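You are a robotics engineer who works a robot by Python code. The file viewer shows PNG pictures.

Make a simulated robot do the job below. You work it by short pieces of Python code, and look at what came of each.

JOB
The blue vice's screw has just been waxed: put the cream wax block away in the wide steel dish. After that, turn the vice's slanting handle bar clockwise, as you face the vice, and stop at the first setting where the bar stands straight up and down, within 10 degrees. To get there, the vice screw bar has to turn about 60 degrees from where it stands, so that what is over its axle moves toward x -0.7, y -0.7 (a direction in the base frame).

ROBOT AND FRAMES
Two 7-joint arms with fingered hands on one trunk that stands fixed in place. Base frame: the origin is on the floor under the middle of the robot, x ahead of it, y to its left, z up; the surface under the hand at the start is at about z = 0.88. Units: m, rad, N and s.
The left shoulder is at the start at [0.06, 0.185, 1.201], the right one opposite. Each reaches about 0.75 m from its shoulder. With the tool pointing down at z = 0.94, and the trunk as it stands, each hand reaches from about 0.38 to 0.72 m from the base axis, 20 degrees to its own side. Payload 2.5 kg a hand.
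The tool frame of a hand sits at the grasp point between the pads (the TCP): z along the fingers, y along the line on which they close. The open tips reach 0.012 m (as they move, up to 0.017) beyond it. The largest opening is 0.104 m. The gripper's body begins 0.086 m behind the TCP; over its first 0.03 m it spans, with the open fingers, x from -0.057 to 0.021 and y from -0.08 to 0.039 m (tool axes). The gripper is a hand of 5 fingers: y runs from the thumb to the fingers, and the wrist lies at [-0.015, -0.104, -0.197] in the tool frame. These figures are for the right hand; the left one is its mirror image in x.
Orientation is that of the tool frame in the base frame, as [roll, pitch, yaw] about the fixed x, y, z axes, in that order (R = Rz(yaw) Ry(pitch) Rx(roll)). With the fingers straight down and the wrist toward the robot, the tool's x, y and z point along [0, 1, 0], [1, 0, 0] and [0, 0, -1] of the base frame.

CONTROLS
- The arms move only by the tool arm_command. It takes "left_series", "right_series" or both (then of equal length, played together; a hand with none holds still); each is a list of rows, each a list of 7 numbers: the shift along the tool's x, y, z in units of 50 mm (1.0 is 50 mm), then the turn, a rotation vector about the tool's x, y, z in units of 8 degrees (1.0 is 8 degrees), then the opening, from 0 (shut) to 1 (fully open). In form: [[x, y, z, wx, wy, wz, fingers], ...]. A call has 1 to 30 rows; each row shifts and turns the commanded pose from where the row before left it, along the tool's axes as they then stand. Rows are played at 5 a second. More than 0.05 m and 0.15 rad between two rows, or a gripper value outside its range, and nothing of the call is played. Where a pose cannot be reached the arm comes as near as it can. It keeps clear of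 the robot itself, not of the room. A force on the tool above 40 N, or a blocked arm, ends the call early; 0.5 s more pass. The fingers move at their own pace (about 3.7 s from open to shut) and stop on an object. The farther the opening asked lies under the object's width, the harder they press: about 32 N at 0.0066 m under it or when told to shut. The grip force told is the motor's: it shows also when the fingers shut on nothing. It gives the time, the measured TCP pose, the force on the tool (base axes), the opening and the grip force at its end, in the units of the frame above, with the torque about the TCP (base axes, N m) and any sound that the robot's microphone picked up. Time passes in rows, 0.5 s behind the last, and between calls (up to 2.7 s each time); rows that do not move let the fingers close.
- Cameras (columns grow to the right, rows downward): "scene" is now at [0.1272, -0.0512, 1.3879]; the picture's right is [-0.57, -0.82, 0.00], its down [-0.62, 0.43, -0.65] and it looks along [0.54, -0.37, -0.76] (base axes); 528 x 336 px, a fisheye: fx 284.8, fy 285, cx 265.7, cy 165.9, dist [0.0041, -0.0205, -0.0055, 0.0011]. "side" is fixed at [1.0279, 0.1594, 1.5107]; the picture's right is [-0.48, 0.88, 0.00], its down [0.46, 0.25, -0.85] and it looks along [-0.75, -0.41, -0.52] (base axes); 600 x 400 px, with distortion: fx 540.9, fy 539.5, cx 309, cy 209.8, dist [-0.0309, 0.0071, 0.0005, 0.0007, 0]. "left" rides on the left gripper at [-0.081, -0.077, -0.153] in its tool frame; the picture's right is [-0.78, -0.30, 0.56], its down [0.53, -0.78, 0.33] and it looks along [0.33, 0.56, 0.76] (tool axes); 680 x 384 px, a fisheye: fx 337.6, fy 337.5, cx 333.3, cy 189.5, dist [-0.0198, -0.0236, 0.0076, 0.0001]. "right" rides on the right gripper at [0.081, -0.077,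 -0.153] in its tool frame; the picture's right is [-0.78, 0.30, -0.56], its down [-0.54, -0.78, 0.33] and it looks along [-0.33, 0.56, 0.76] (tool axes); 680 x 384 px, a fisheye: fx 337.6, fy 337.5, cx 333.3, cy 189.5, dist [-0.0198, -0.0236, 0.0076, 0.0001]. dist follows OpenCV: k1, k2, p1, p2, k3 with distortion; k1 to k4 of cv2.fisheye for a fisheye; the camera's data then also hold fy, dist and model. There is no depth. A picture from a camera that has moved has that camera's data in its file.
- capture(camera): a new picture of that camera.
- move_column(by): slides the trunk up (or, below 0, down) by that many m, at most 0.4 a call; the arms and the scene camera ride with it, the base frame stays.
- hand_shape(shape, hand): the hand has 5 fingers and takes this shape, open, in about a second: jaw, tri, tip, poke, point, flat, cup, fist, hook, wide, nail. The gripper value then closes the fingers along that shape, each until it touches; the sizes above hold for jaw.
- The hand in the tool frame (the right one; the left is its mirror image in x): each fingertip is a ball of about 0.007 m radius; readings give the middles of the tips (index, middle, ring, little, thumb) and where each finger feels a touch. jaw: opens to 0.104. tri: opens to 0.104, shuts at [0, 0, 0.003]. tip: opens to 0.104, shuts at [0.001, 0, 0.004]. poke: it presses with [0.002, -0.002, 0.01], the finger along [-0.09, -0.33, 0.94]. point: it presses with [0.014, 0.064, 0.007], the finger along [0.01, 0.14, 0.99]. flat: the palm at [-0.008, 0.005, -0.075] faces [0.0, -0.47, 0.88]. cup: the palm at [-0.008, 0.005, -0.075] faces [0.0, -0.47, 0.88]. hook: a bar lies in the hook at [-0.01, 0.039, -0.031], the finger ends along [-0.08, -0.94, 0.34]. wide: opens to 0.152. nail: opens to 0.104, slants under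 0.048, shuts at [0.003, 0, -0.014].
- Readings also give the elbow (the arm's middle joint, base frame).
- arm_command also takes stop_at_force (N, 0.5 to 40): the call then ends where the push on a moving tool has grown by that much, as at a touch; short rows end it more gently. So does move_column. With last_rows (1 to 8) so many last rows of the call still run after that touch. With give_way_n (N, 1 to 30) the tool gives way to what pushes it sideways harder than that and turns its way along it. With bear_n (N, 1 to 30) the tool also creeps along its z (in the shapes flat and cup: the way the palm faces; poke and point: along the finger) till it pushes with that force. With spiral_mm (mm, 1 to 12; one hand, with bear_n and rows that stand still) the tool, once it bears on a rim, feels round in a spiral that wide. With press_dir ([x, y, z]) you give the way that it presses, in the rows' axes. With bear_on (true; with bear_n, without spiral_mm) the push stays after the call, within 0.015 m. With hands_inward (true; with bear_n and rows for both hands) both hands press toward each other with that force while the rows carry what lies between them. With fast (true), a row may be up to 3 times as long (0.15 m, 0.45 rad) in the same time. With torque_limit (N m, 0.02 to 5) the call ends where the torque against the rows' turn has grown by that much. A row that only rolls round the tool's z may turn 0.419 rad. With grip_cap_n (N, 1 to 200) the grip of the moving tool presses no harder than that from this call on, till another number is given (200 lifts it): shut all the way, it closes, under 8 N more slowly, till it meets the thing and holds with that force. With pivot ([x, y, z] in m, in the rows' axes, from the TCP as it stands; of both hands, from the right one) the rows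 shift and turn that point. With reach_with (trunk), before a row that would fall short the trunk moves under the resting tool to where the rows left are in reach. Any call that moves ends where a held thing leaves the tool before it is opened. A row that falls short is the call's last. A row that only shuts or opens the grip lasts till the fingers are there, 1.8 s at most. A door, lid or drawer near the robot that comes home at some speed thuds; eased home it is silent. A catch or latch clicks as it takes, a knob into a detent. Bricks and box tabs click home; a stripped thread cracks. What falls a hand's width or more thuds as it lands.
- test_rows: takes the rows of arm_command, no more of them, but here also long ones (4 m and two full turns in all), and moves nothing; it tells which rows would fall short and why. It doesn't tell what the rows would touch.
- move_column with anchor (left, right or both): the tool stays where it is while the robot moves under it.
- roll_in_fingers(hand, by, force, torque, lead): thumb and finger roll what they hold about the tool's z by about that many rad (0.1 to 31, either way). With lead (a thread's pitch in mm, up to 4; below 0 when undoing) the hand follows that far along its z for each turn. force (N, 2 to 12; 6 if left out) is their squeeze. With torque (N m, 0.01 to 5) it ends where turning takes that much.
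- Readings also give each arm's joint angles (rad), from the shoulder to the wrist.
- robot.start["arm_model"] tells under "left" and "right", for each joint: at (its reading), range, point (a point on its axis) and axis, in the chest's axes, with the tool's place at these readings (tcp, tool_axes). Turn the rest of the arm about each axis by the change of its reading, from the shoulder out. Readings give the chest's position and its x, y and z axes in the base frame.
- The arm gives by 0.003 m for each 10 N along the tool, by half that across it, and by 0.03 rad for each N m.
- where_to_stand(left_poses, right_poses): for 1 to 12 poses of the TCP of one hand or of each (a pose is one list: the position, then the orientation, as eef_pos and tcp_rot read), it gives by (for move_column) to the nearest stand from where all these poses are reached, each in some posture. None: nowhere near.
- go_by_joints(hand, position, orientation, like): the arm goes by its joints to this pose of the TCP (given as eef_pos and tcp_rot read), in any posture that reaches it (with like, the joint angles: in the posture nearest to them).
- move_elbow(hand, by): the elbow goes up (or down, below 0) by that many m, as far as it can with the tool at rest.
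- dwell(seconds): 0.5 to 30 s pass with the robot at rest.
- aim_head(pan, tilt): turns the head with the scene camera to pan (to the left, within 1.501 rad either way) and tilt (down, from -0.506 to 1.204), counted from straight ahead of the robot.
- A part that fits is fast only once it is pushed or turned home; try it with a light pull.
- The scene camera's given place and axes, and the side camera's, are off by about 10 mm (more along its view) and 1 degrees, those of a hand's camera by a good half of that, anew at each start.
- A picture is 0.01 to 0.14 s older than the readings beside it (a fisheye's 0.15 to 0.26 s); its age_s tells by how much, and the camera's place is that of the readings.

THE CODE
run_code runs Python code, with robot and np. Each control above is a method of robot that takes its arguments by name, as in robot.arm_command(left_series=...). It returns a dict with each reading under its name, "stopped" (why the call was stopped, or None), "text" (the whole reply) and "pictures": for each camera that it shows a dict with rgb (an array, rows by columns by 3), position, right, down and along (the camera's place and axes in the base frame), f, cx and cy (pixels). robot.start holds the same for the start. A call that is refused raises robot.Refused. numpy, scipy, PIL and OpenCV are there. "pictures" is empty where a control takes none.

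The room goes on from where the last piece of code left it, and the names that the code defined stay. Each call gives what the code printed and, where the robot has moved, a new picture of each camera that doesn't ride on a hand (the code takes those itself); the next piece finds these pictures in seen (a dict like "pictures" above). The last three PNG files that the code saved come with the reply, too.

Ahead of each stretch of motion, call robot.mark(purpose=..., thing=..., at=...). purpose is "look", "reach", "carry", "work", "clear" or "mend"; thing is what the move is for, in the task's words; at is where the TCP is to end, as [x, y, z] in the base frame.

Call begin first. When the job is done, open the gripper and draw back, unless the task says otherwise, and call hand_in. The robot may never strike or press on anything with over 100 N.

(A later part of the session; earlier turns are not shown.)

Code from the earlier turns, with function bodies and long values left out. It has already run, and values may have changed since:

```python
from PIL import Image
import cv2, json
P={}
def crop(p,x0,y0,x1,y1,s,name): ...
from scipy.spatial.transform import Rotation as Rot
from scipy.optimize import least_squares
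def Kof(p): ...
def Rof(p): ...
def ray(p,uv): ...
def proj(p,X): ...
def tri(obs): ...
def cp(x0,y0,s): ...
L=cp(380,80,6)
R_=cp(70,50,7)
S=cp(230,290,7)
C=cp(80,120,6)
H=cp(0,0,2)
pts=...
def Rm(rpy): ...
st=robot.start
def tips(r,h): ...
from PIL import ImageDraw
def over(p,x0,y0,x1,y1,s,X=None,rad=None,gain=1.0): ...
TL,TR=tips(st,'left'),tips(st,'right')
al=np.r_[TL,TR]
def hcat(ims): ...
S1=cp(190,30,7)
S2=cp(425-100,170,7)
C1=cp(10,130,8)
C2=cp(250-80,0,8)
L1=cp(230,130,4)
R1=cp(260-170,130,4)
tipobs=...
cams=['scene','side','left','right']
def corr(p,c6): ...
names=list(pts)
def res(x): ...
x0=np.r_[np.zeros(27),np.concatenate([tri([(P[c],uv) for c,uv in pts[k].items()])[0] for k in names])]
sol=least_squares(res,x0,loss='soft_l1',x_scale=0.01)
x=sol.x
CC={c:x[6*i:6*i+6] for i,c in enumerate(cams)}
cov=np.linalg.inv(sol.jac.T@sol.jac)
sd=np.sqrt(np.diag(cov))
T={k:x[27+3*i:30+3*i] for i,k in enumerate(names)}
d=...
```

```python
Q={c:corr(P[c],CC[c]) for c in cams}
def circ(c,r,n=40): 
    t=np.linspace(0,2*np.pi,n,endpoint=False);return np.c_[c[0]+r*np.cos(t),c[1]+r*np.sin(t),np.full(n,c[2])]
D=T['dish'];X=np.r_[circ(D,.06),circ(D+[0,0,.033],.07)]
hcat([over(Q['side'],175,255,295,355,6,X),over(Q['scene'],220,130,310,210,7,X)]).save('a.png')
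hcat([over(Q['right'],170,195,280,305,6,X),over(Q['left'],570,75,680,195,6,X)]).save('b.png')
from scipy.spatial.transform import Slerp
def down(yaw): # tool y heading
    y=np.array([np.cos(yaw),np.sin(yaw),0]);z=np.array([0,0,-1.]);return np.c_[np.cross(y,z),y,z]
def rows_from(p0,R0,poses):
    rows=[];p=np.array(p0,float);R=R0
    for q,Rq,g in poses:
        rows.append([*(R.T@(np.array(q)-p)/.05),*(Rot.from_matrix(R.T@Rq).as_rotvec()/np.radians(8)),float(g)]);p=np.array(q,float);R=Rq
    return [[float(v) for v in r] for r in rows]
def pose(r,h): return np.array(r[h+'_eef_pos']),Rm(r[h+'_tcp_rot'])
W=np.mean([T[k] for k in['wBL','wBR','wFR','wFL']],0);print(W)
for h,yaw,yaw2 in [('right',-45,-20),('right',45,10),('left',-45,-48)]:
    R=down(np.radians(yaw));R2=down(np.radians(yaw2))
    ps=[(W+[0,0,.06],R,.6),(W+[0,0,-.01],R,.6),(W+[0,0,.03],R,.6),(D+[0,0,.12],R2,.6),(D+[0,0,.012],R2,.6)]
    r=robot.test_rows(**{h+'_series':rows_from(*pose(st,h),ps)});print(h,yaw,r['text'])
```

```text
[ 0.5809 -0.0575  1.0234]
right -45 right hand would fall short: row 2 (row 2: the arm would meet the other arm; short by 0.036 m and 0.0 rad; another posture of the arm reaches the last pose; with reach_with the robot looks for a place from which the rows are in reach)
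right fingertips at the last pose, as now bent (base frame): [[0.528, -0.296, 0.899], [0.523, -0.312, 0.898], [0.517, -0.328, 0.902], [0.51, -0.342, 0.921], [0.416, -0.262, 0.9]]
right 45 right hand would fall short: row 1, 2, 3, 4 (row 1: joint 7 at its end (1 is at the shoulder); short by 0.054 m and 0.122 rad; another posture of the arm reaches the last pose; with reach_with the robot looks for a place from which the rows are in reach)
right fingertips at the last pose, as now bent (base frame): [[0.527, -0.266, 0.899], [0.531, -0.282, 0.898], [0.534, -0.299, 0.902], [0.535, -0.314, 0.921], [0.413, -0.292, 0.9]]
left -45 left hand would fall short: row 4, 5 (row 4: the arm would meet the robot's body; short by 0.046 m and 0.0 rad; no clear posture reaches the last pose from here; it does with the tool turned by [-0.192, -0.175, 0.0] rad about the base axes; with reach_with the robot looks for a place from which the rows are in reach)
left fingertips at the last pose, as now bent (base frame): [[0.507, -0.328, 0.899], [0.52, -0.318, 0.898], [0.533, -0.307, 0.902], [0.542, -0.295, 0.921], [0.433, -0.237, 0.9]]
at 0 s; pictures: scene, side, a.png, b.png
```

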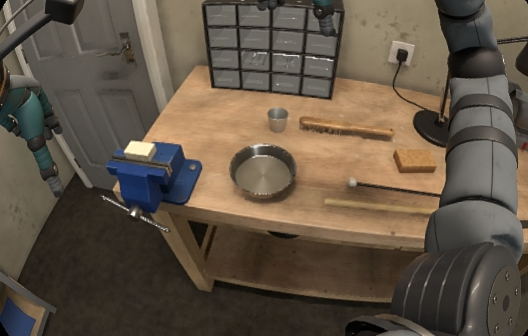

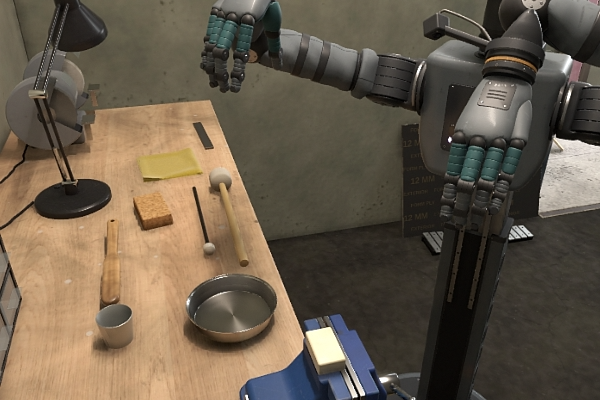

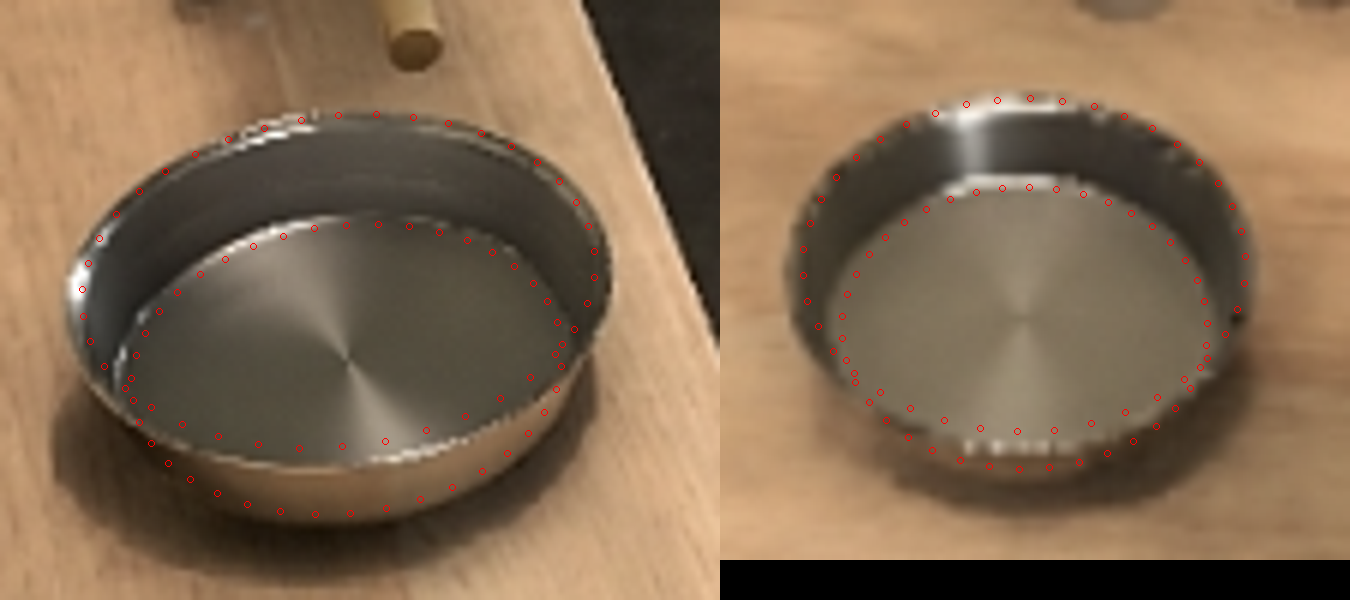

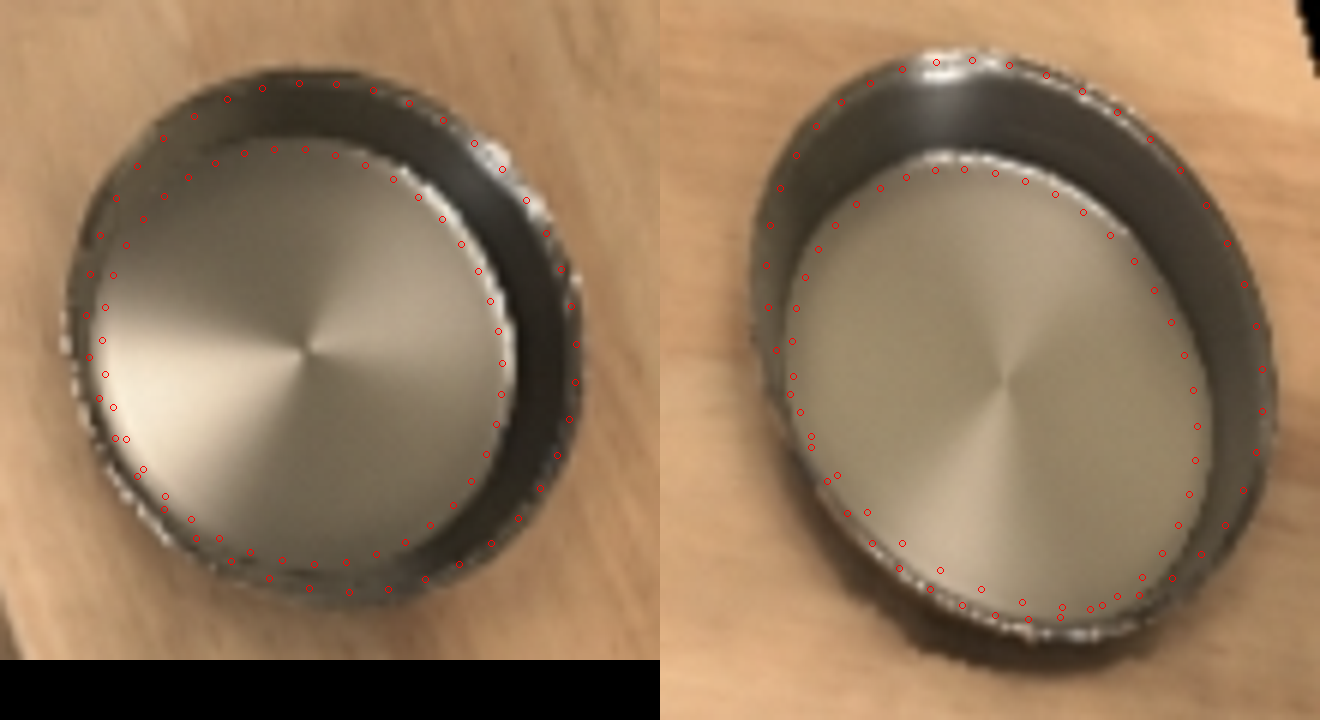

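```python
ang=np.radians(44.8)
l=np.array([np.cos(ang),np.sin(ang),0]);up=np.array([0,0,1.]);a=np.cross(l,up)
hub=(T['barL']+T['barR'])/2
def ut(phi): 
    phi=np.radians(phi);return np.cos(phi)*l+np.sin(phi)*up,-np.sin(phi)*l+np.cos(phi)*up
def barpose(phi,gam,r=.048,back=0):
    u,t=ut(phi);g=np.radians(gam);z=np.cos(g)*a-np.sin(g)*t;y=np.cos(g)*t+np.sin(g)*a
    return hub+r*u-back*z,np.c_[np.cross(y,z),y,z]
for gam in (0,15,25,35):
    ps=[(*barpose(29.3,gam,back=.09),.4),(*barpose(29.3,gam),.4)]+[(*barpose(f,gam),0) for f in (45,60,75,90,97)]+[(*barpose(90,gam,back=.09),.4)]
    r=robot.test_rows(left_series=rows_from(*pose(st,'left'),ps));print(gam,r['text'])
# vice front face
for k,v in {'lowR':dict(left=L(585,808),right=R_(272,742),scene=C(430,556)),'kneeR':dict(left=L(588,762),right=R_(268,675),scene=C(418,512)),'kneeL':dict(left=L(277,692),right=R_(243,415),scene=C(246,462)),'hubend':dict(left=L(418,875),right=R_(140,594),scene=C(320,578))}.items():
    X,e=tri([(Q[c],uv) for c,uv in v.items()]);print(k,X,e,'a,l,up',(X-hub)@a,(X-hub)@l,(X-hub)@up)
```

```text
0 left hand would fall short: row 2 (row 2: joint 3, 7 at its end (1 is at the shoulder); short by 0.011 m and 0.0 rad; another posture of the arm reaches the last pose; with reach_with the robot looks for a place from which the rows are in reach)
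left fingertips at the last pose, as now bent (base frame): [[0.411, 0.033, 0.965], [0.411, 0.031, 0.982], [0.407, 0.033, 0.999], [0.396, 0.049, 1.014], [0.493, 0.116, 0.971]]
15 every row is in reach
left fingertips at the last pose, as now bent (base frame): [[0.409, 0.005, 0.965], [0.409, 0.004, 0.982], [0.405, 0.005, 0.999], [0.39, 0.017, 1.014], [0.467, 0.107, 0.971]]
25 every row is in reach
left fingertips at the last pose, as now bent (base frame): [[0.412, -0.013, 0.965], [0.412, -0.014, 0.982], [0.408, -0.014, 0.999], [0.391, -0.004, 1.014], [0.451, 0.097, 0.971]]
35 every row is in reach
left fingertips at the last pose, as now bent (base frame): [[0.418, -0.03, 0.965], [0.418, -0.031, 0.982], [0.414, -0.031, 0.999], [0.396, -0.025, 1.014], [0.437, 0.085, 0.971]]
lowR [ 0.508  -0.0248  0.9074] [0.0015 0.005  0.0036] a,l,up 0.019701529813582287 -0.02962722480594492 -0.016627456471295043
kneeR [ 0.5053 -0.0282  0.94  ] [0.0018 0.0005 0.0014] a,l,up 0.02020434067019983 -0.03388067099837869 0.01596894883499045
kneeL [0.5546 0.0214 0.9459] [0.0021 0.003  0.0015] a,l,up 0.01976155467208805 0.03607451259688459 0.02185502863753397
hubend [0.5066 0.0151 0.9312] [0.0015 0.0013 0.0006] a,l,up -0.009604780153641364 -0.0025262667637048794 0.007160862004166435
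at 0 s; pictures: scene, side
```

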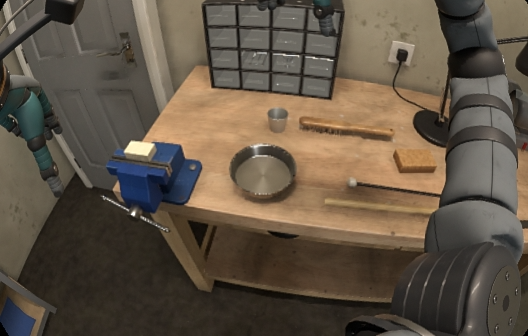

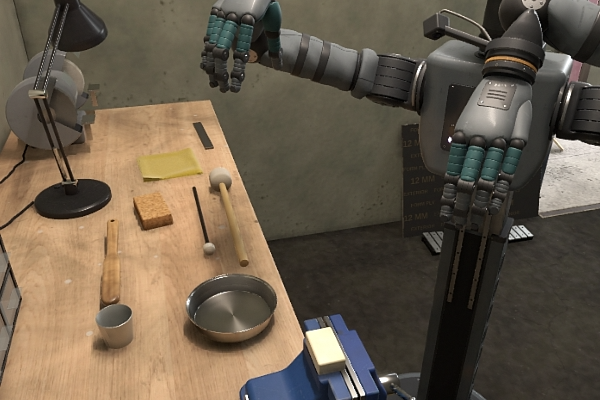

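```python
def onz(p,uv,z):
    o,d=ray(p,uv);return o+d*(z-o[2])/d[2]
print('trolley foot',onz(Q['right'],H(85,160),0),onz(Q['left'],H(628,568),0))
def ease(n,k=.3):
    t=(np.arange(n)+.5)/n;v=np.minimum(1,np.minimum(t,1-t)/k+.08);s=np.cumsum(v);return s/s[-1]
def bez(ps,s):
    ps=[np.array(p,float) for p in ps]
    while len(ps)>1: ps=[(1-s)*p+s*q for p,q in zip(ps,ps[1:])]
    return ps[0]
def path(ps,R0,R1,g0,g1,n,ss=None):
    sl=Slerp([0,1],Rot.from_matrix([R0,R1]))
    return [(bez(ps,s),sl(min(s,1)).as_matrix(),g0+(g1-g0)*min(1,s*1.2)) for s in (ease(n) if ss is None else ss)]
def chk(rows):
    r=np.array(rows);return np.linalg.norm(r[:,:3],axis=1).max()*.05,np.linalg.norm(r[:,3:6],axis=1).max()*np.radians(8)
pl,Rl=pose(st,'left');pr,Rr=pose(st,'right')
GAM=20
lp,lR=barpose(29.3,GAM,back=.09)
Rw=down(np.radians(-45))
wpre=W+[0,0,.05]+Rw[:,0]*.004
LP=path([pl,lp],Rl,lR,1,.36,16);LP+= [LP[-1]]*4
RP=path([pr,[.56,-.13,1.21],wpre],Rr,Rw,1,.6,20)
lrows=rows_from(pl,Rl,LP);rrows=rows_from(pr,Rr,RP)
print(chk(lrows),chk(rrows))
ext=[(wpre-[0,0,.065],Rw,.6),(wpre,Rw,.3)]
print(robot.test_rows(left_series=rows_from(pl,Rl,LP+[LP[-1]]*2),right_series=rows_from(pr,Rr,RP+ext))['text'])
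```

```text
trolley foot [0.9279 0.8494 0.    ] [0.9282 0.8435 0.    ]
(np.float64(0.01927520321433191), np.float64(0.13854046438778694)) (np.float64(0.02798876361514098), np.float64(0.05244668160022368))
every row is in reach
left fingertips at the last pose, as now bent (base frame): [[0.466, 0.052, 1.017], [0.477, 0.062, 1.026], [0.485, 0.074, 1.037], [0.479, 0.095, 1.047], [0.479, 0.123, 0.925]]
right fingertips at the last pose, as now bent (base frame): [[0.626, -0.09, 1.07], [0.615, -0.103, 1.069], [0.603, -0.115, 1.073], [0.591, -0.124, 1.092], [0.539, -0.011, 1.071]]
at 0 s; pictures: scene, side
```

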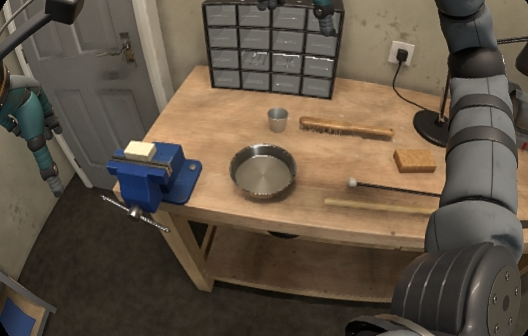

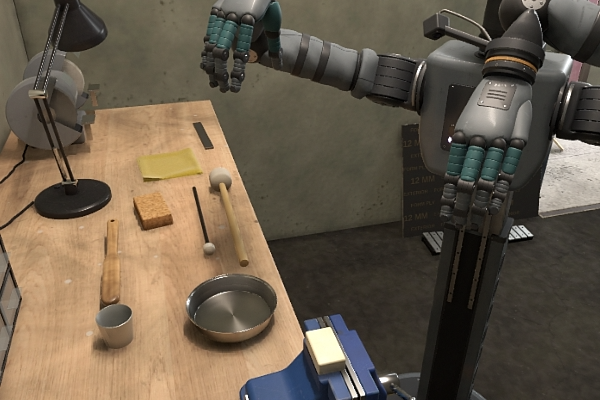

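```python
robot.mark(purpose='reach',thing='cream wax block',at=[float(v) for v in wpre])
r=robot.arm_command(left_series=lrows,right_series=rrows);print(r['text']);r1=r
cmd={'left':LP[-1][:2],'right':RP[-1][:2]}
def snap(cs=cams): return {c:robot.capture(camera=c)['pictures'][c] for c in cs}
P1=snap();Q1={c:corr(P1[c],CC[c]) for c in cams}
X=np.array([T[k] for k in names[:16]])
over(Q1['left'],0,0,680,384,2,X).save('a.png');over(Q1['right'],0,0,680,384,2,X).save('b.png')
```

```text
clock: 5.2
left_eef_pos: [0.4746, 0.0896, 0.9738]
left_tcp_rot: [1.916, -0.511, 0.785]
left_contact_force: [0.8, -0.4, 0.7]
left_wrist_torque: [0.02, -0.01, 0.01]
left_width: 0.0376
left_grip_force: 0.0
left_shape: jaw
left_fingertips: [[-0.006, 0.0259, 0.0044], [0.011, 0.0262, 0.0045], [0.0269, 0.0255, -0.0004], [0.0431, 0.0275, -0.012], [0.0002, -0.0274, 0.003]]
left_joint angles: [0.864, 1.042, -1.604, 1.71, -2.22, -0.834, 2.737]
left_elbow: [0.1771, 0.4055, 1.0991]
right_eef_pos: [0.58, -0.0528, 1.0742]
right_tcp_rot: [3.14, 0.001, 0.79]
right_contact_force: [0.2, -0.1, -0.3]
right_wrist_torque: [0.01, 0.02, 0.02]
right_width: 0.0639
right_grip_force: 0.0
right_shape: jaw
right_fingertips: [[0.0059, 0.0378, 0.0031], [-0.011, 0.0379, 0.0036], [-0.027, 0.0393, 0.0003], [-0.0427, 0.0411, -0.012], [0.0003, -0.0385, 0.0032]]
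right_joint angles: [1.754, 0.079, -1.602, 1.025, -2.054, 1.728, -1.491]
right_elbow: [0.3253, -0.1855, 1.2491]
left joints allow a turn about the tool's z of: [1.571, -4.014]
right joints allow a turn about the tool's z of: [0.349, -1.396]
trunk travel left (down, up): [-0.756, 0.094]
chest position: [0.0041, 0.0013, 1.1999]
chest axes: [[1.0, 0.0, -0.0041], [0.0, 1.0, -0.0012], [0.0041, 0.0012, 1.0]]
head pan, tilt: [-0.6, 0.855]
at 5 s; pictures: scene, side, a.png, b.png
```

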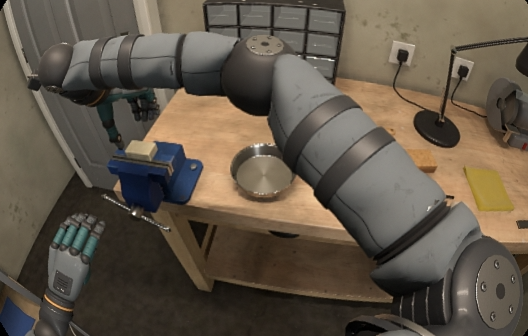

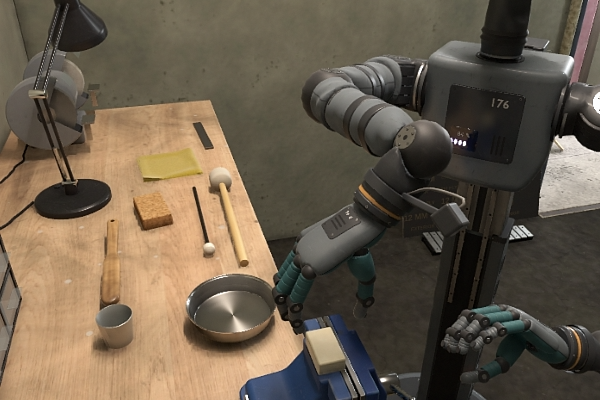

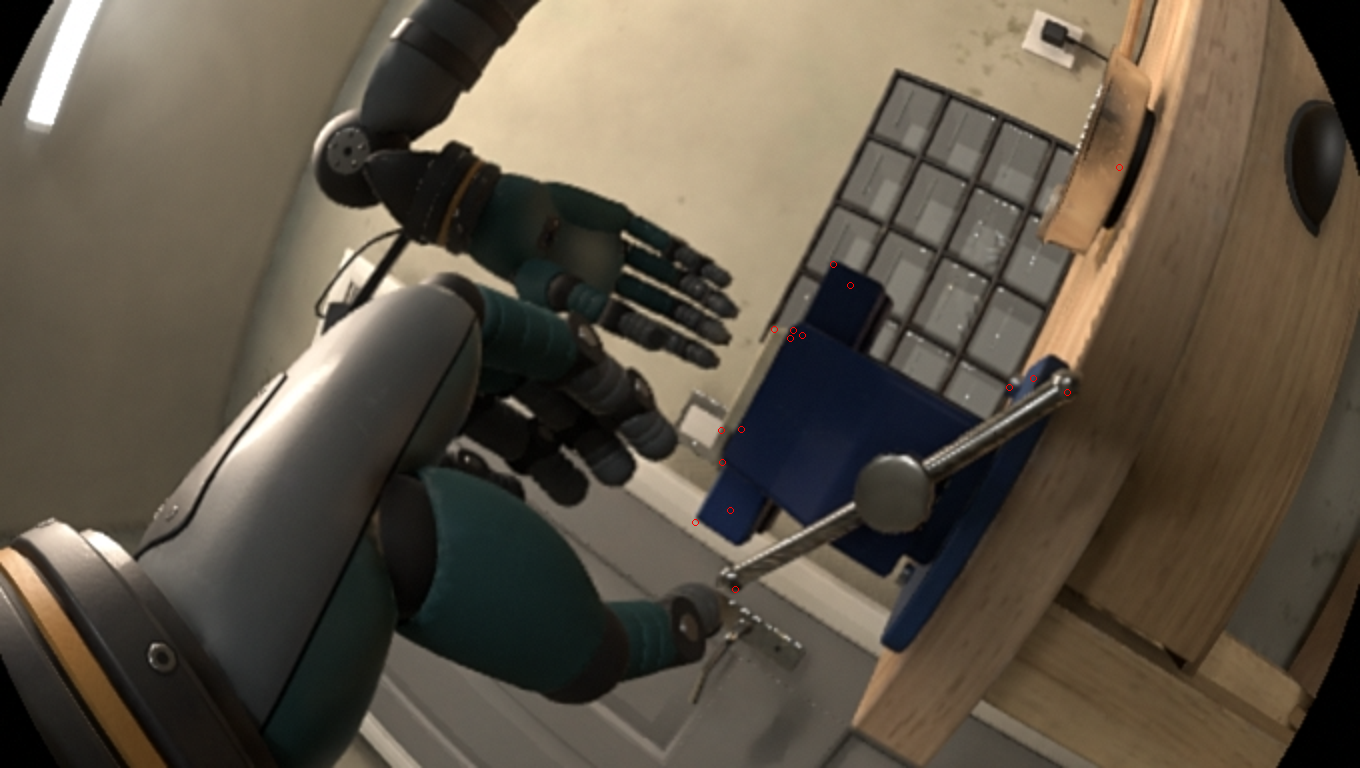

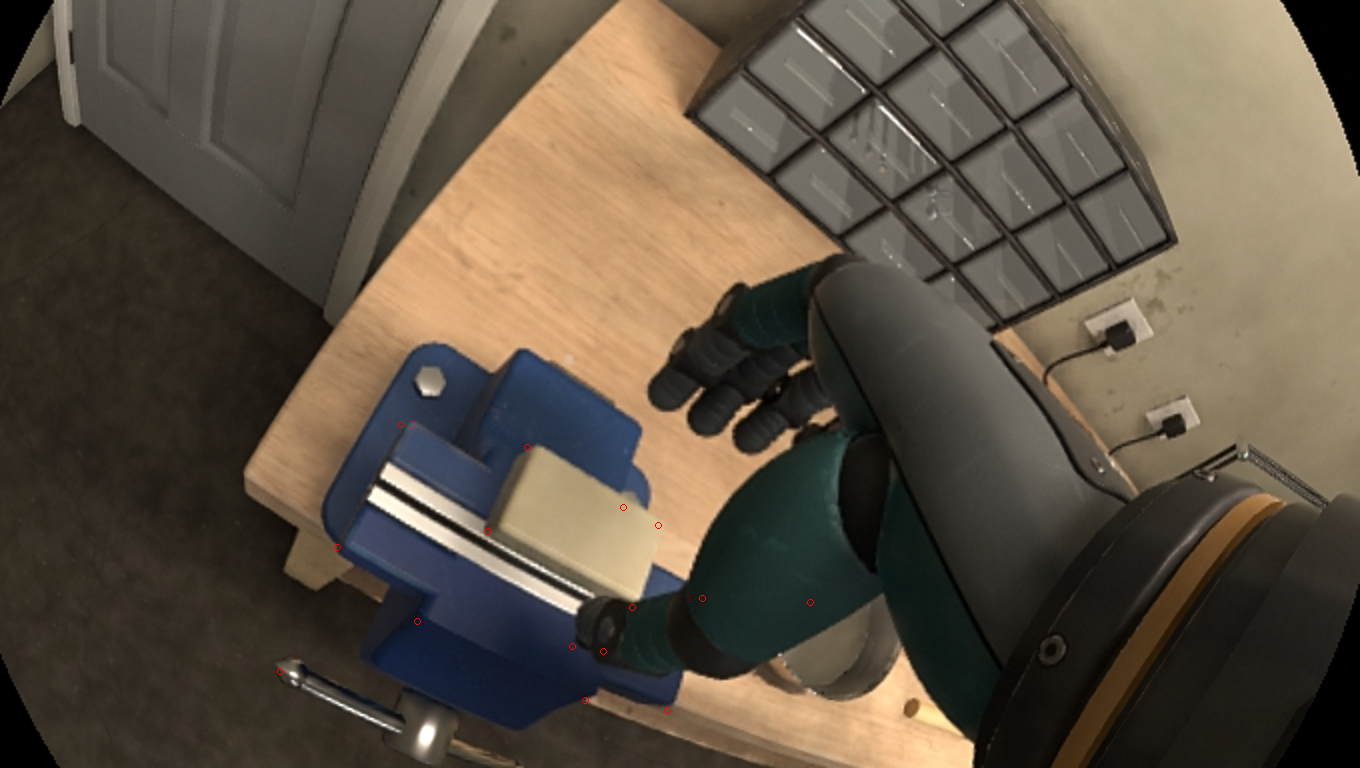

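```python
over(Q1['left'],330,110,560,320,6,None,gain=1.5).save('a.png');over(Q1['right'],110,160,360,384,5,None,gain=1.3).save('b.png')
```

```text
at 5 s; pictures: a.png, b.png
```

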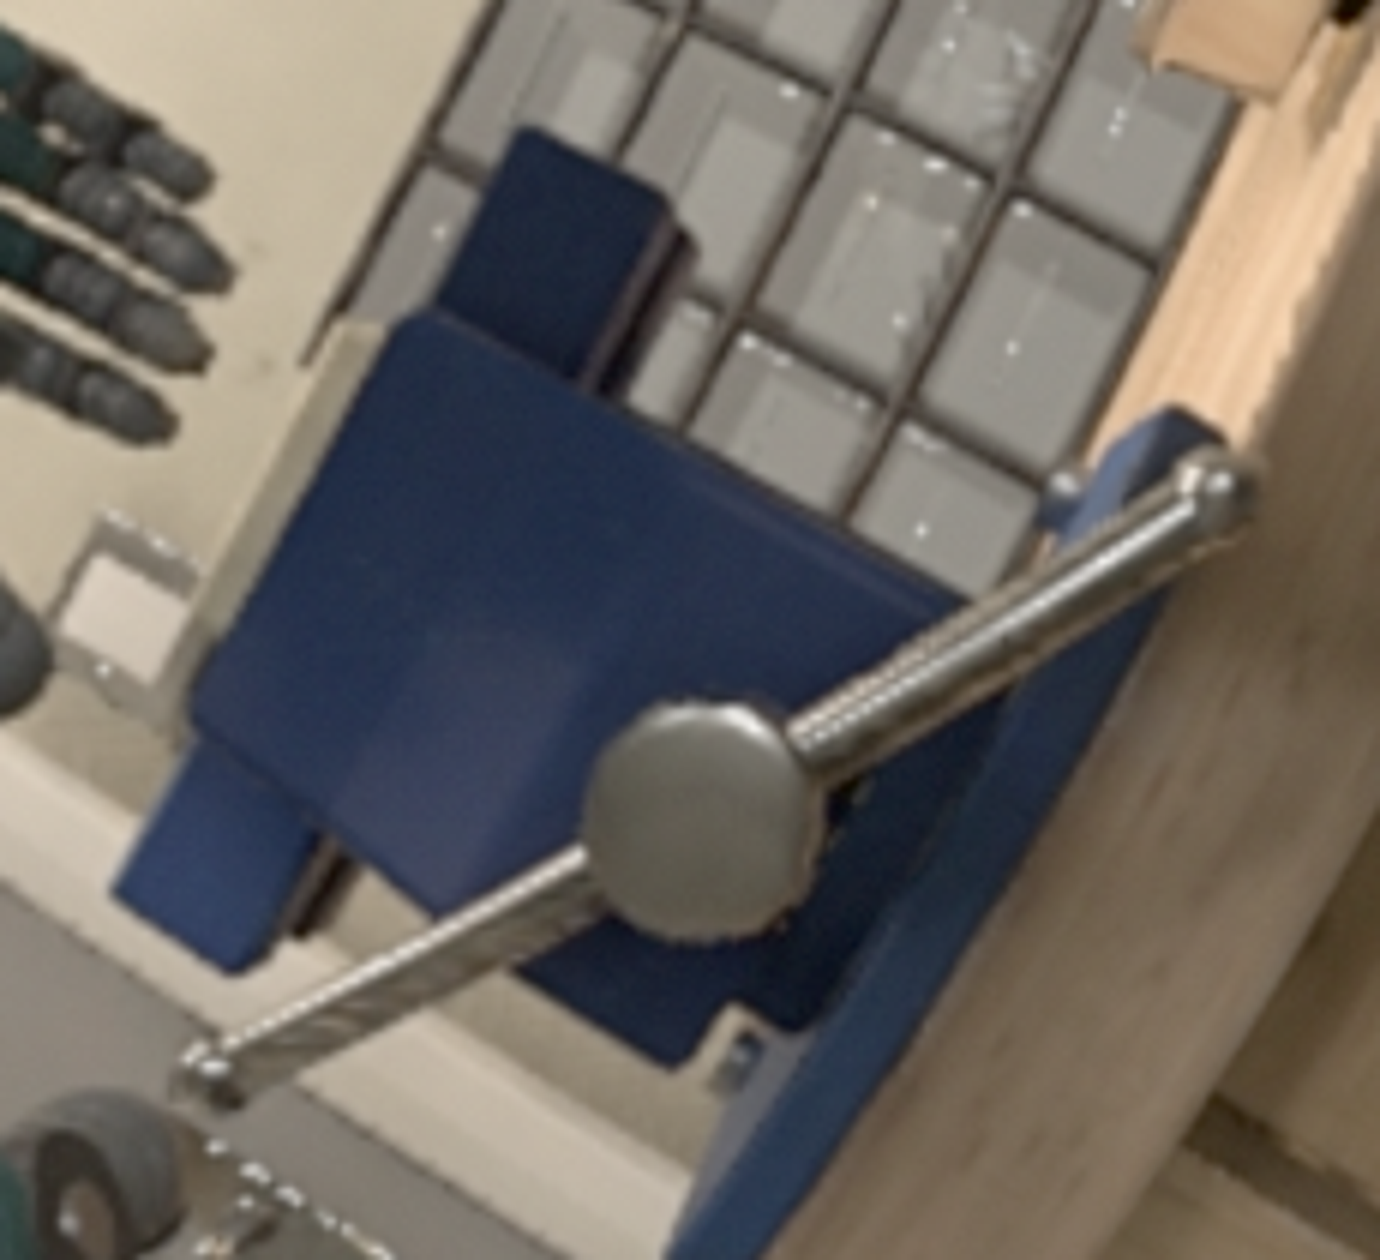

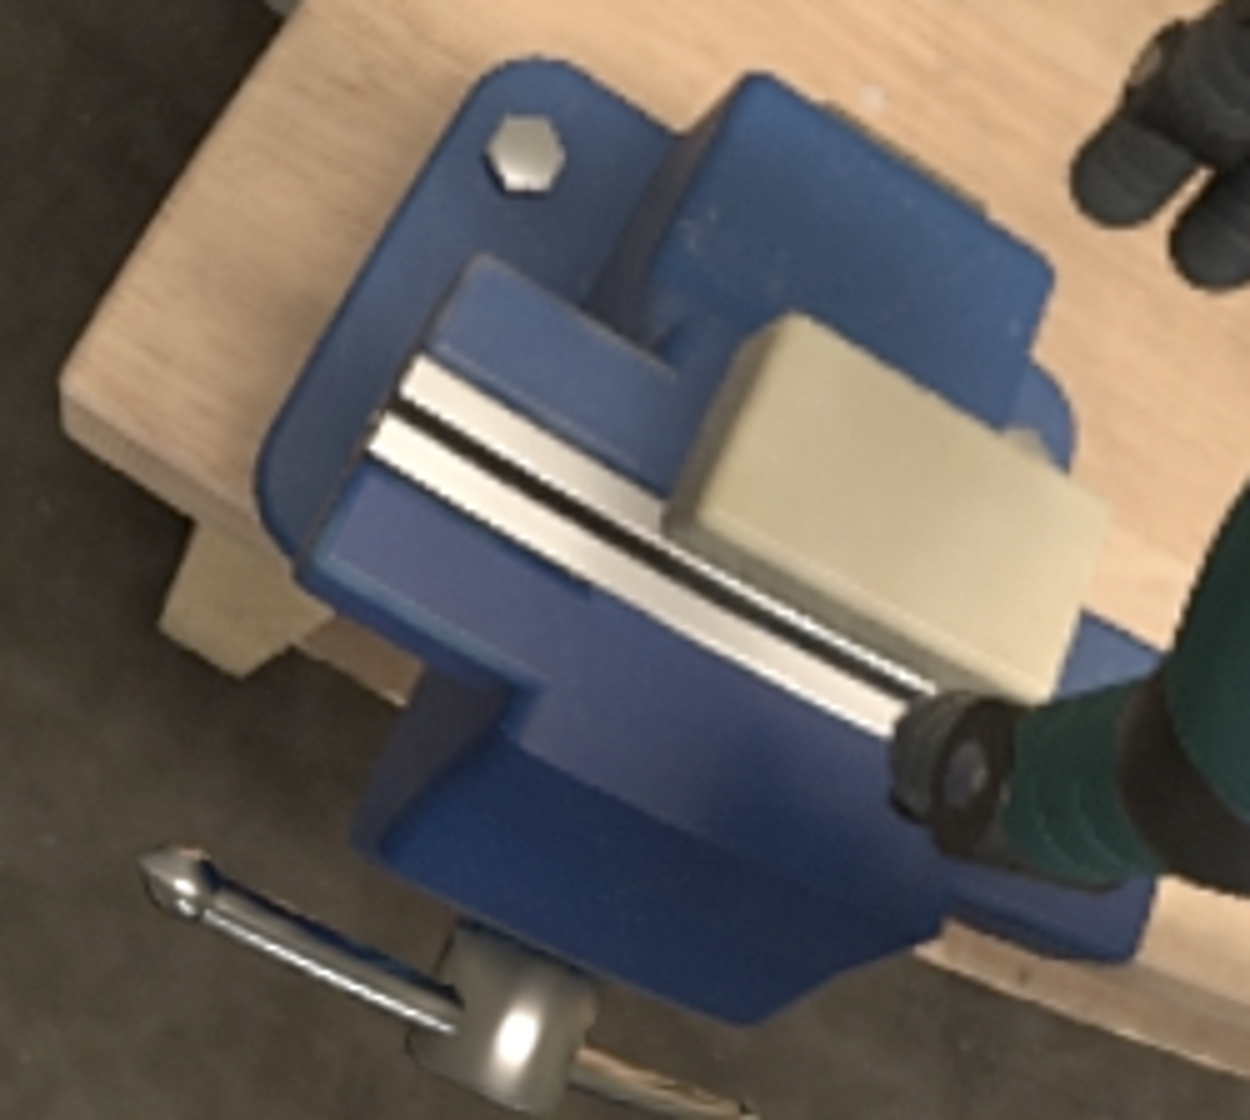

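```python
L2=cp(330,110,6);R2=cp(110,160,5)
V={c:(c,P[c]) for c in cams};V['left1']=('left',P1['left']);V['right1']=('right',P1['right'])
add={'barL':dict(left1=L2(213,1072),right1=R2(180,882)),'barR':dict(left1=L2(1216,492)),
'wBL':dict(right1=R2(793,312)),'wBR':dict(right1=R2(1112,505)),'wFL':dict(right1=R2(692,521),left1=L2(145,722)),'wFR':dict(left1=L2(338,320)),
'jFR':dict(left1=L2(522,125)),'jFL':dict(left1=L2(110,892),right1=R2(308,565)),'jBL':dict(right1=R2(482,256)),
'fR':dict(left1=L2(405,312)),'fL':dict(left1=L2(185,712),right1=R2(503,740))}
for k,v in add.items(): pts[k].update(v)
pts['speck']=dict(left=L(688,45),right=R_(1030,573),right1=R2(873,98)) if False else None
del pts['speck']
tipobs1=[('left1','right',1,L2(190,255)),('left1','right',0,L2(168,335)),('left1','right',4,L2(132,410)),('left1','right',2,L2(178,168))]
names=list(pts)
def res(x):
    ci={c:x[6*i:6*i+6] for i,c in enumerate(cams)}
    cc={v:corr(p,ci[c]) for v,(c,p) in V.items()};r=[]
    for i,c in enumerate(cams):
        k=1 if i<2 else .55
        r+=list(x[6*i:6*i+3]/(np.array([.006,.006,.010])*k))+list(x[6*i+3:6*i+6]/(.012*k))
    off=x[24:27];r+=list(off/np.array([.001,.001,.002]))
    X={k:x[27+3*i:30+3*i] for i,k in enumerate(names)}
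    for k in names:
        for c,uv in pts[k].items(): r+=list((proj(cc[c],X[k])[0]-uv)/(1.2 if c[-1]=='1' else .7))
    for rd,obs in((st,tipobs),(r1,tipobs1)):
      for c,h,i,uv in obs:
        t=np.array(rd[h+'_fingertips'][i])+off*[1 if h=='right' else -1,1 if i<4 else -1,1]
        r+=list((proj(cc[c],np.array(rd[h+'_eef_pos'])+Rm(rd[h+'_tcp_rot'])@t)[0]-uv)/(2.5 if c in('left','right') else 2))
    for g in (['wBL','wBR','wFR','wFL'],['jFR','jFL','jBR','jBL','fR','fL','rust2']):
        z=np.array([X[k][2] for k in g]);r+=list((z-z.mean())/.001)
    return np.array(r)
sol=least_squares(res,x,loss='soft_l1',x_scale=0.01);x=sol.x
CC={c:x[6*i:6*i+6] for i,c in enumerate(cams)};print(CC,x[24:27],np.sqrt(np.mean(sol.fun**2)))
sd=np.sqrt(np.diag(np.linalg.inv(sol.jac.T@sol.jac)))
T={k:x[27+3*i:30+3*i] for i,k in enumerate(names)}
for i,k in enumerate(names):print(k,T[k],sd[27+3*i:30+3*i])
d=T['barL']-T['barR'];print(np.linalg.norm(d),np.degrees(np.arctan2(d[2],np.hypot(*d[:2]))),np.degrees(np.arctan2(d[1],d[0])),(T['barL']+T['barR'])/2)
for a_,b_ in [('wFL','wFR'),('wBL','wBR'),('wBL','wFL'),('wBR','wFR'),('jFL','jFR'),('jBL','jBR')]:
    d=T[a_]-T[b_];print(a_,b_,np.linalg.norm(d),np.degrees(np.arctan2(d[1],d[0])))
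Q1={c:corr(P1[c],CC[c]) for c in cams}
hub=(T['barL']+T['barR'])/2
def onplane(p,uv,p0,n):
    o,d=ray(p,uv);return o+d*((p0-o)@n)/(d@n)
print('hub face',onplane(Q1['left'],L2(703,820),hub-a*.0105,a)+a*.0105)
W=np.mean([T[k] for k in['wBL','wBR','wFR','wFL']],0);D=T['dish'];print(W,D)
```

```text
{'scene': array([-0.0019, -0.0013, -0.0053,  0.0146,  0.0062,  0.0058]), 'side': array([ 0.0011, -0.0026,  0.0108,  0.0161,  0.0029, -0.0065]), 'left': array([ 0.002 , -0.0043,  0.0028,  0.0013,  0.0036, -0.0008]), 'right': array([ 0.0044,  0.0001, -0.0075,  0.0035,  0.0062,  0.0087])} [-0.0004  0.0003  0.0029] 1.6485090010653596
wBL [ 0.6124 -0.0494  1.0238] [0.0008 0.001  0.0014]
wBR [ 0.571  -0.0907  1.0235] [0.0007 0.0009 0.0014]
wFR [ 0.5466 -0.0671  1.0236] [0.0007 0.001  0.0014]
wFL [ 0.5886 -0.0253  1.0237] [0.0007 0.0009 0.0014]
barL [0.5597 0.0543 0.9642] [0.0008 0.0011 0.0014]
barR [ 0.4664 -0.0371  0.8881] [0.0009 0.0013 0.0013]
dish [ 0.4719 -0.2836  0.8908] [0.0013 0.0016 0.0024]
bolt [ 0.5833 -0.1571  0.9007] [0.0026 0.0014 0.0044]
jFR [ 0.4984 -0.0764  1.0036] [0.0007 0.001  0.0014]
jFL [0.5982 0.0223 1.004 ] [0.0007 0.001  0.0014]
jBR [ 0.5347 -0.1118  1.0043] [0.0009 0.0011 0.0015]
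jBL [ 0.6342 -0.0138  1.0043] [0.001  0.0011 0.0016]
fR [ 0.5177 -0.0454  1.0041] [0.0008 0.0011 0.0014]
fL [0.5671 0.0039 1.0042] [0.0007 0.001  0.0014]
rust [ 0.5194 -0.0981  0.8959] [0.002  0.0013 0.0042]
rust2 [ 0.5324 -0.0593  1.0046] [0.0009 0.001  0.0015]
red [0.1685 0.0386 0.2511] [0.0055 0.0057 0.0325]
led [ 0.1664 -0.0482  0.2406] [0.0055 0.004  0.0316]
cup [ 0.5992 -0.4179  0.9294] [0.0015 0.002  0.0024]
ball [ 0.3356 -0.4375  0.893 ] [0.0018 0.0025 0.0035]
hole [ 0.3845 -0.6476  0.9161] [0.0023 0.0043 0.0041]
0.15109698324500195 30.241392676296044 44.414610014899225 [0.513  0.0086 0.9262]
wFL wFR 0.059218536884381376 44.897985786105146
wBL wBR 0.05857177636888518 44.93132556134205
wBL wFL 0.03385821837550245 -45.24328148553423
wBR wFR 0.033896990845236834 -44.14827862215636
jFL jFR 0.14029779723663188 44.675028777863446
jBL jBR 0.13969435346623416 44.564359437698336
hub face [0.5129 0.0085 0.9256]
[ 0.5796 -0.0581  1.0237] [ 0.4719 -0.2836  0.8908]
at 5 s; pictures: none, as the robot has not moved
```

```python
def go(h,poses,**kw):
    rows=rows_from(*cmd[h],poses)
    r=robot.arm_command(**{h+'_series':rows},**kw)
    cmd[h]=(np.array(poses[-1][0]),poses[-1][1]) if not r['stopped'] else pose(r,h)
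    o='left' if h=='right' else 'right'
    print('\n'.join(t for t in r['text'].split('\n') if not t.startswith((o,'chest axes','head','trunk'))),'\nstopped',r['stopped']);return r
wg=np.array([W[0],W[1],1.0182])+Rw[:,0]*.005
robot.mark(purpose='reach',thing='cream wax block',at=[float(v) for v in wg])
# small standing offset of the arm taken out
e=np.array(r1['right_eef_pos'])-cmd['right'][0];print(e)
```

```text
[-0.0037  0.0018  0.0008]
at 5 s; pictures: none, as the robot has not moved
```

```python
cmd={h:pose(r1,h) for h in('left','right')}
p0,R0=cmd['right']
ps=path([p0,[wg[0],wg[1],1.05],wg],R0,Rw,.6,.48,7)
r=go('right',ps)
```

```text
clock: 7.2
right_eef_pos: [0.5845, -0.0537, 1.0173]
right_tcp_rot: [3.141, 0.001, 0.782]
right_contact_force: [0.8, 0.0, 0.2]
right_wrist_torque: [-0.01, 0.01, 0.02]
right_width: 0.0502
right_grip_force: 0.1
right_shape: jaw
right_fingertips: [[0.0053, 0.0319, 0.0046], [-0.0103, 0.0319, 0.0045], [-0.0268, 0.0334, -0.0001], [-0.0423, 0.0345, -0.0116], [0.0008, -0.0325, 0.0027]]
right_joint angles: [1.653, 0.08, -1.658, 1.033, -2.101, 1.648, -1.422]
right_elbow: [0.3303, -0.189, 1.2194]
right joints allow a turn about the tool's z of: [0.349, -1.396]
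chest position: [0.0041, 0.0014, 1.1999] 
stopped None
at 7 s; pictures: scene, side
```

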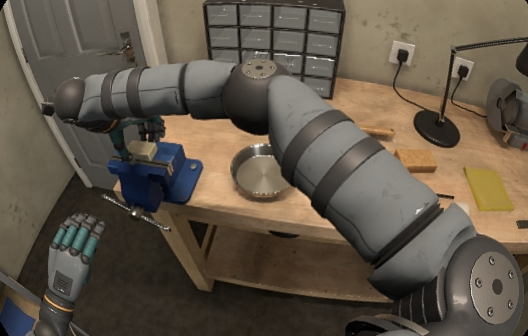

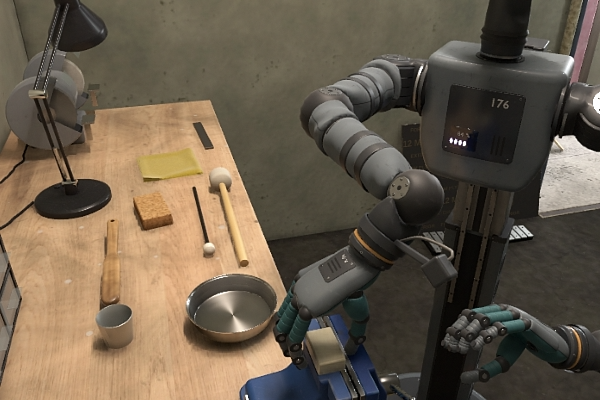

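```python
r=go('right',[(*cmd['right'],0.)],grip_cap_n=12)
P2=snap(['right','side'])
over(P2['right'],150,100,500,384,3,None,gain=1.4).save('a.png');over(P2['side'],250,290,400,400,6,None,gain=1.4).save('b.png')
```

```text
clock: 8.8
right_eef_pos: [0.5847, -0.0535, 1.0178]
right_tcp_rot: [3.138, 0.001, 0.782]
right_contact_force: [0.6, -0.3, 0.6]
right_mean force: [-0.02, -0.11, 0.16]
right_wrist_torque: [-0.01, -0.02, 0.0]
right_width: 0.0293
right_grip_force: 11.4
right_shape: jaw
right_fingertips: [[0.0052, 0.0212, 0.0045], [-0.0108, 0.02, 0.0036], [-0.0266, 0.0202, 0.0004], [-0.0431, 0.0171, -0.0119], [0.0012, -0.0237, 0.0028]]
right_touch: [[0.0058, 0.0159, 0.0043], [-0.0106, 0.0151, 0.0027], [-0.027, 0.0138, -0.0002], -, [0.0011, -0.0185, 0.003]]
right_joint angles: [1.655, 0.08, -1.656, 1.031, -2.101, 1.648, -1.422]
right_elbow: [0.3303, -0.189, 1.2194]
right joints allow a turn about the tool's z of: [0.349, -1.396]
chest position: [0.0041, 0.0014, 1.1999] 
stopped None
at 9 s; pictures: scene, side, a.png, b.png
```

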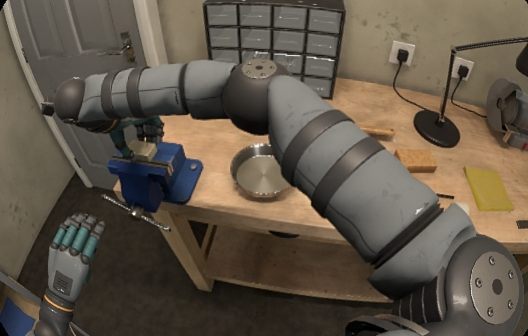

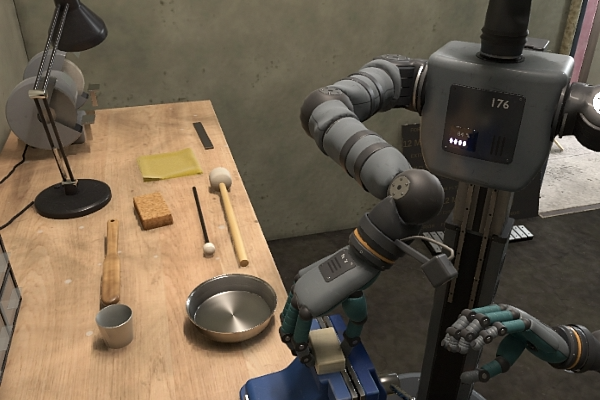

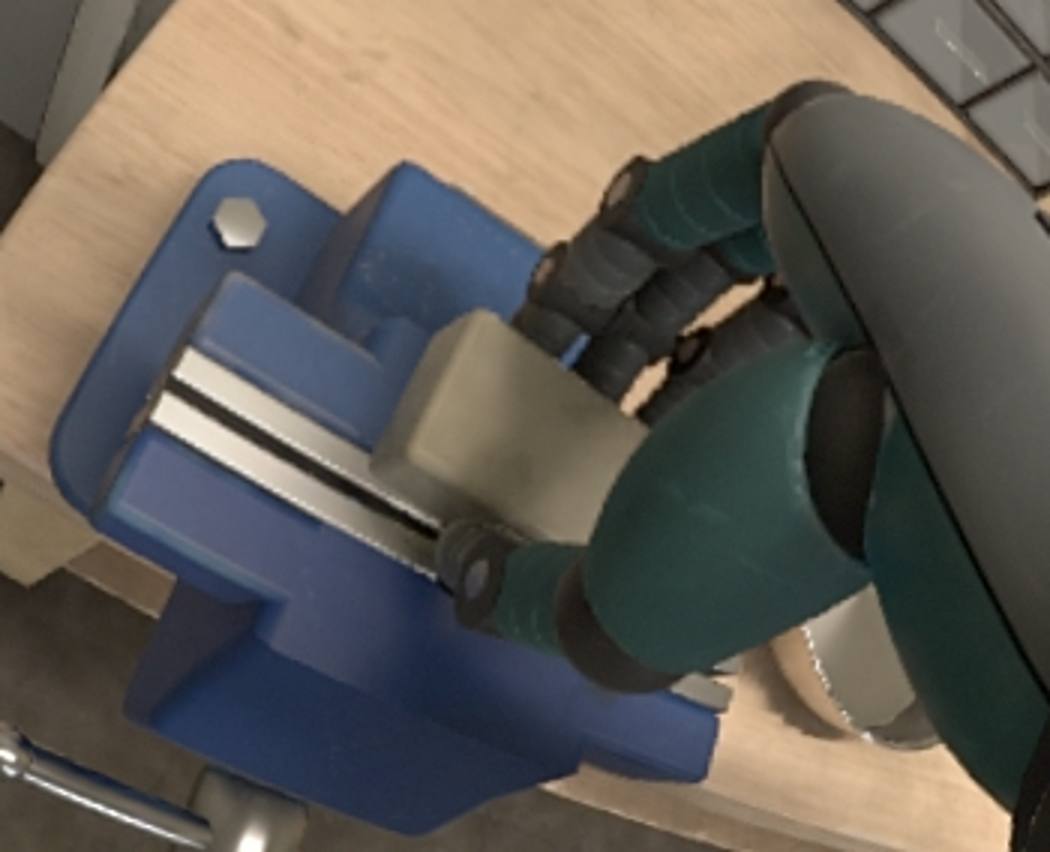

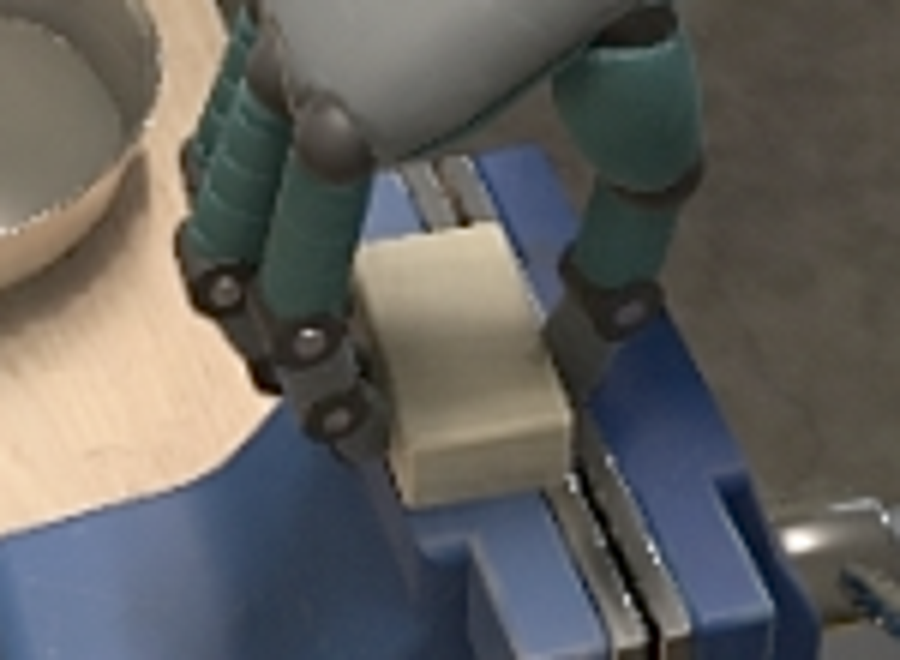

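```python
cmd['right']=pose(r,'right');p0,R0=cmd['right']
Rd=down(np.radians(-25))
pd=np.array([D[0],D[1],D[2]+.0138])+Rd[:,0]*.008
pe=pd+[0,0,.012]
ctrl=[p0,p0+[0,0,.07],p0+[-.02,-.05,.07],[pe[0],pe[1],1.07],[pe[0],pe[1],1.0],pe]
ss=ease(20);sl=Slerp([0,1],Rot.from_matrix([R0,Rd]))
ps=[(bez(ctrl,s),sl(np.clip((s-.08)/.8,0,1)).as_matrix(),0.) for s in ss]
print(np.array([p[0] for p in ps]));rows=rows_from(p0,R0,ps);print(chk(rows))
t=robot.test_rows(right_series=rows_from(p0,R0,ps+[(pd-[0,0,.01],Rd,0)]))['text'];print(t)
if t.startswith('every'):
    robot.mark(purpose='carry',thing='cream wax block',at=[float(v) for v in pd])
    r=go('right',ps)
    P2=snap(['right','side','left'])
    over(P2['right'],150,100,500,384,3,None,gain=1.4).save('a.png');over(P2['side'],160,240,310,360,6,None,gain=1.4).save('b.png')
```

```text
[[ 0.5847 -0.0536  1.0215]
 [ 0.5845 -0.0541  1.0286]
 [ 0.5837 -0.0559  1.038 ]
 [ 0.5817 -0.0603  1.0486]
 [ 0.5777 -0.0693  1.0587]
 [ 0.5704 -0.0849  1.0668]
 [ 0.5608 -0.1051  1.0708]
 [ 0.5493 -0.1287  1.071 ]
 [ 0.5367 -0.1544  1.0677]
 [ 0.5238 -0.1806  1.061 ]
 [ 0.5112 -0.2056  1.051 ]
 [ 0.4999 -0.2281  1.0378]
 [ 0.4904 -0.2468  1.0216]
 [ 0.4833 -0.2609  1.0024]
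 [ 0.4785 -0.2701  0.9806]
 [ 0.4764 -0.2744  0.9606]
 [ 0.4756 -0.2759  0.9435]
 [ 0.4754 -0.2763  0.9302]
 [ 0.4753 -0.2764  0.9211]
 [ 0.4753 -0.2764  0.9166]]
(np.float64(0.02993748069196392), np.float64(0.029452017115592824))
every row is in reach
right fingertips at the last pose, as now bent (base frame): [[0.496, -0.28, 0.889], [0.488, -0.295, 0.889], [0.481, -0.31, 0.893], [0.472, -0.323, 0.905], [0.453, -0.266, 0.89]]
clock: 13.8
right_eef_pos: [0.473, -0.2783, 0.9149]
right_tcp_rot: [-3.139, -0.001, 1.133]
right_contact_force: [0.9, -1.0, -0.7]
right_wrist_torque: [0.02, -0.03, -0.04]
right_width: 0.0296
right_grip_force: 12.0
right_shape: jaw
right_fingertips: [[0.0057, 0.0201, 0.0033], [-0.0108, 0.02, 0.0036], [-0.0279, 0.0197, 0.0002], [-0.0431, 0.0171, -0.0119], [-0.0002, -0.0243, 0.003]]
right_touch: [[0.0064, 0.0157, 0.004], [-0.0115, 0.0154, 0.003], [-0.0267, 0.0149, -0.0003], -, [-0.0005, -0.0192, 0.0035]]
right_joint angles: [1.454, 1.126, -1.759, 1.955, -2.4, 1.199, -1.635]
right_elbow: [0.1933, -0.4229, 1.1824]
right joints allow a turn about the tool's z of: [2.618, -0.698]
chest position: [0.0035, -0.0005, 1.2006] 
stopped None
at 14 s; pictures: scene, side, a.png, b.png
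```

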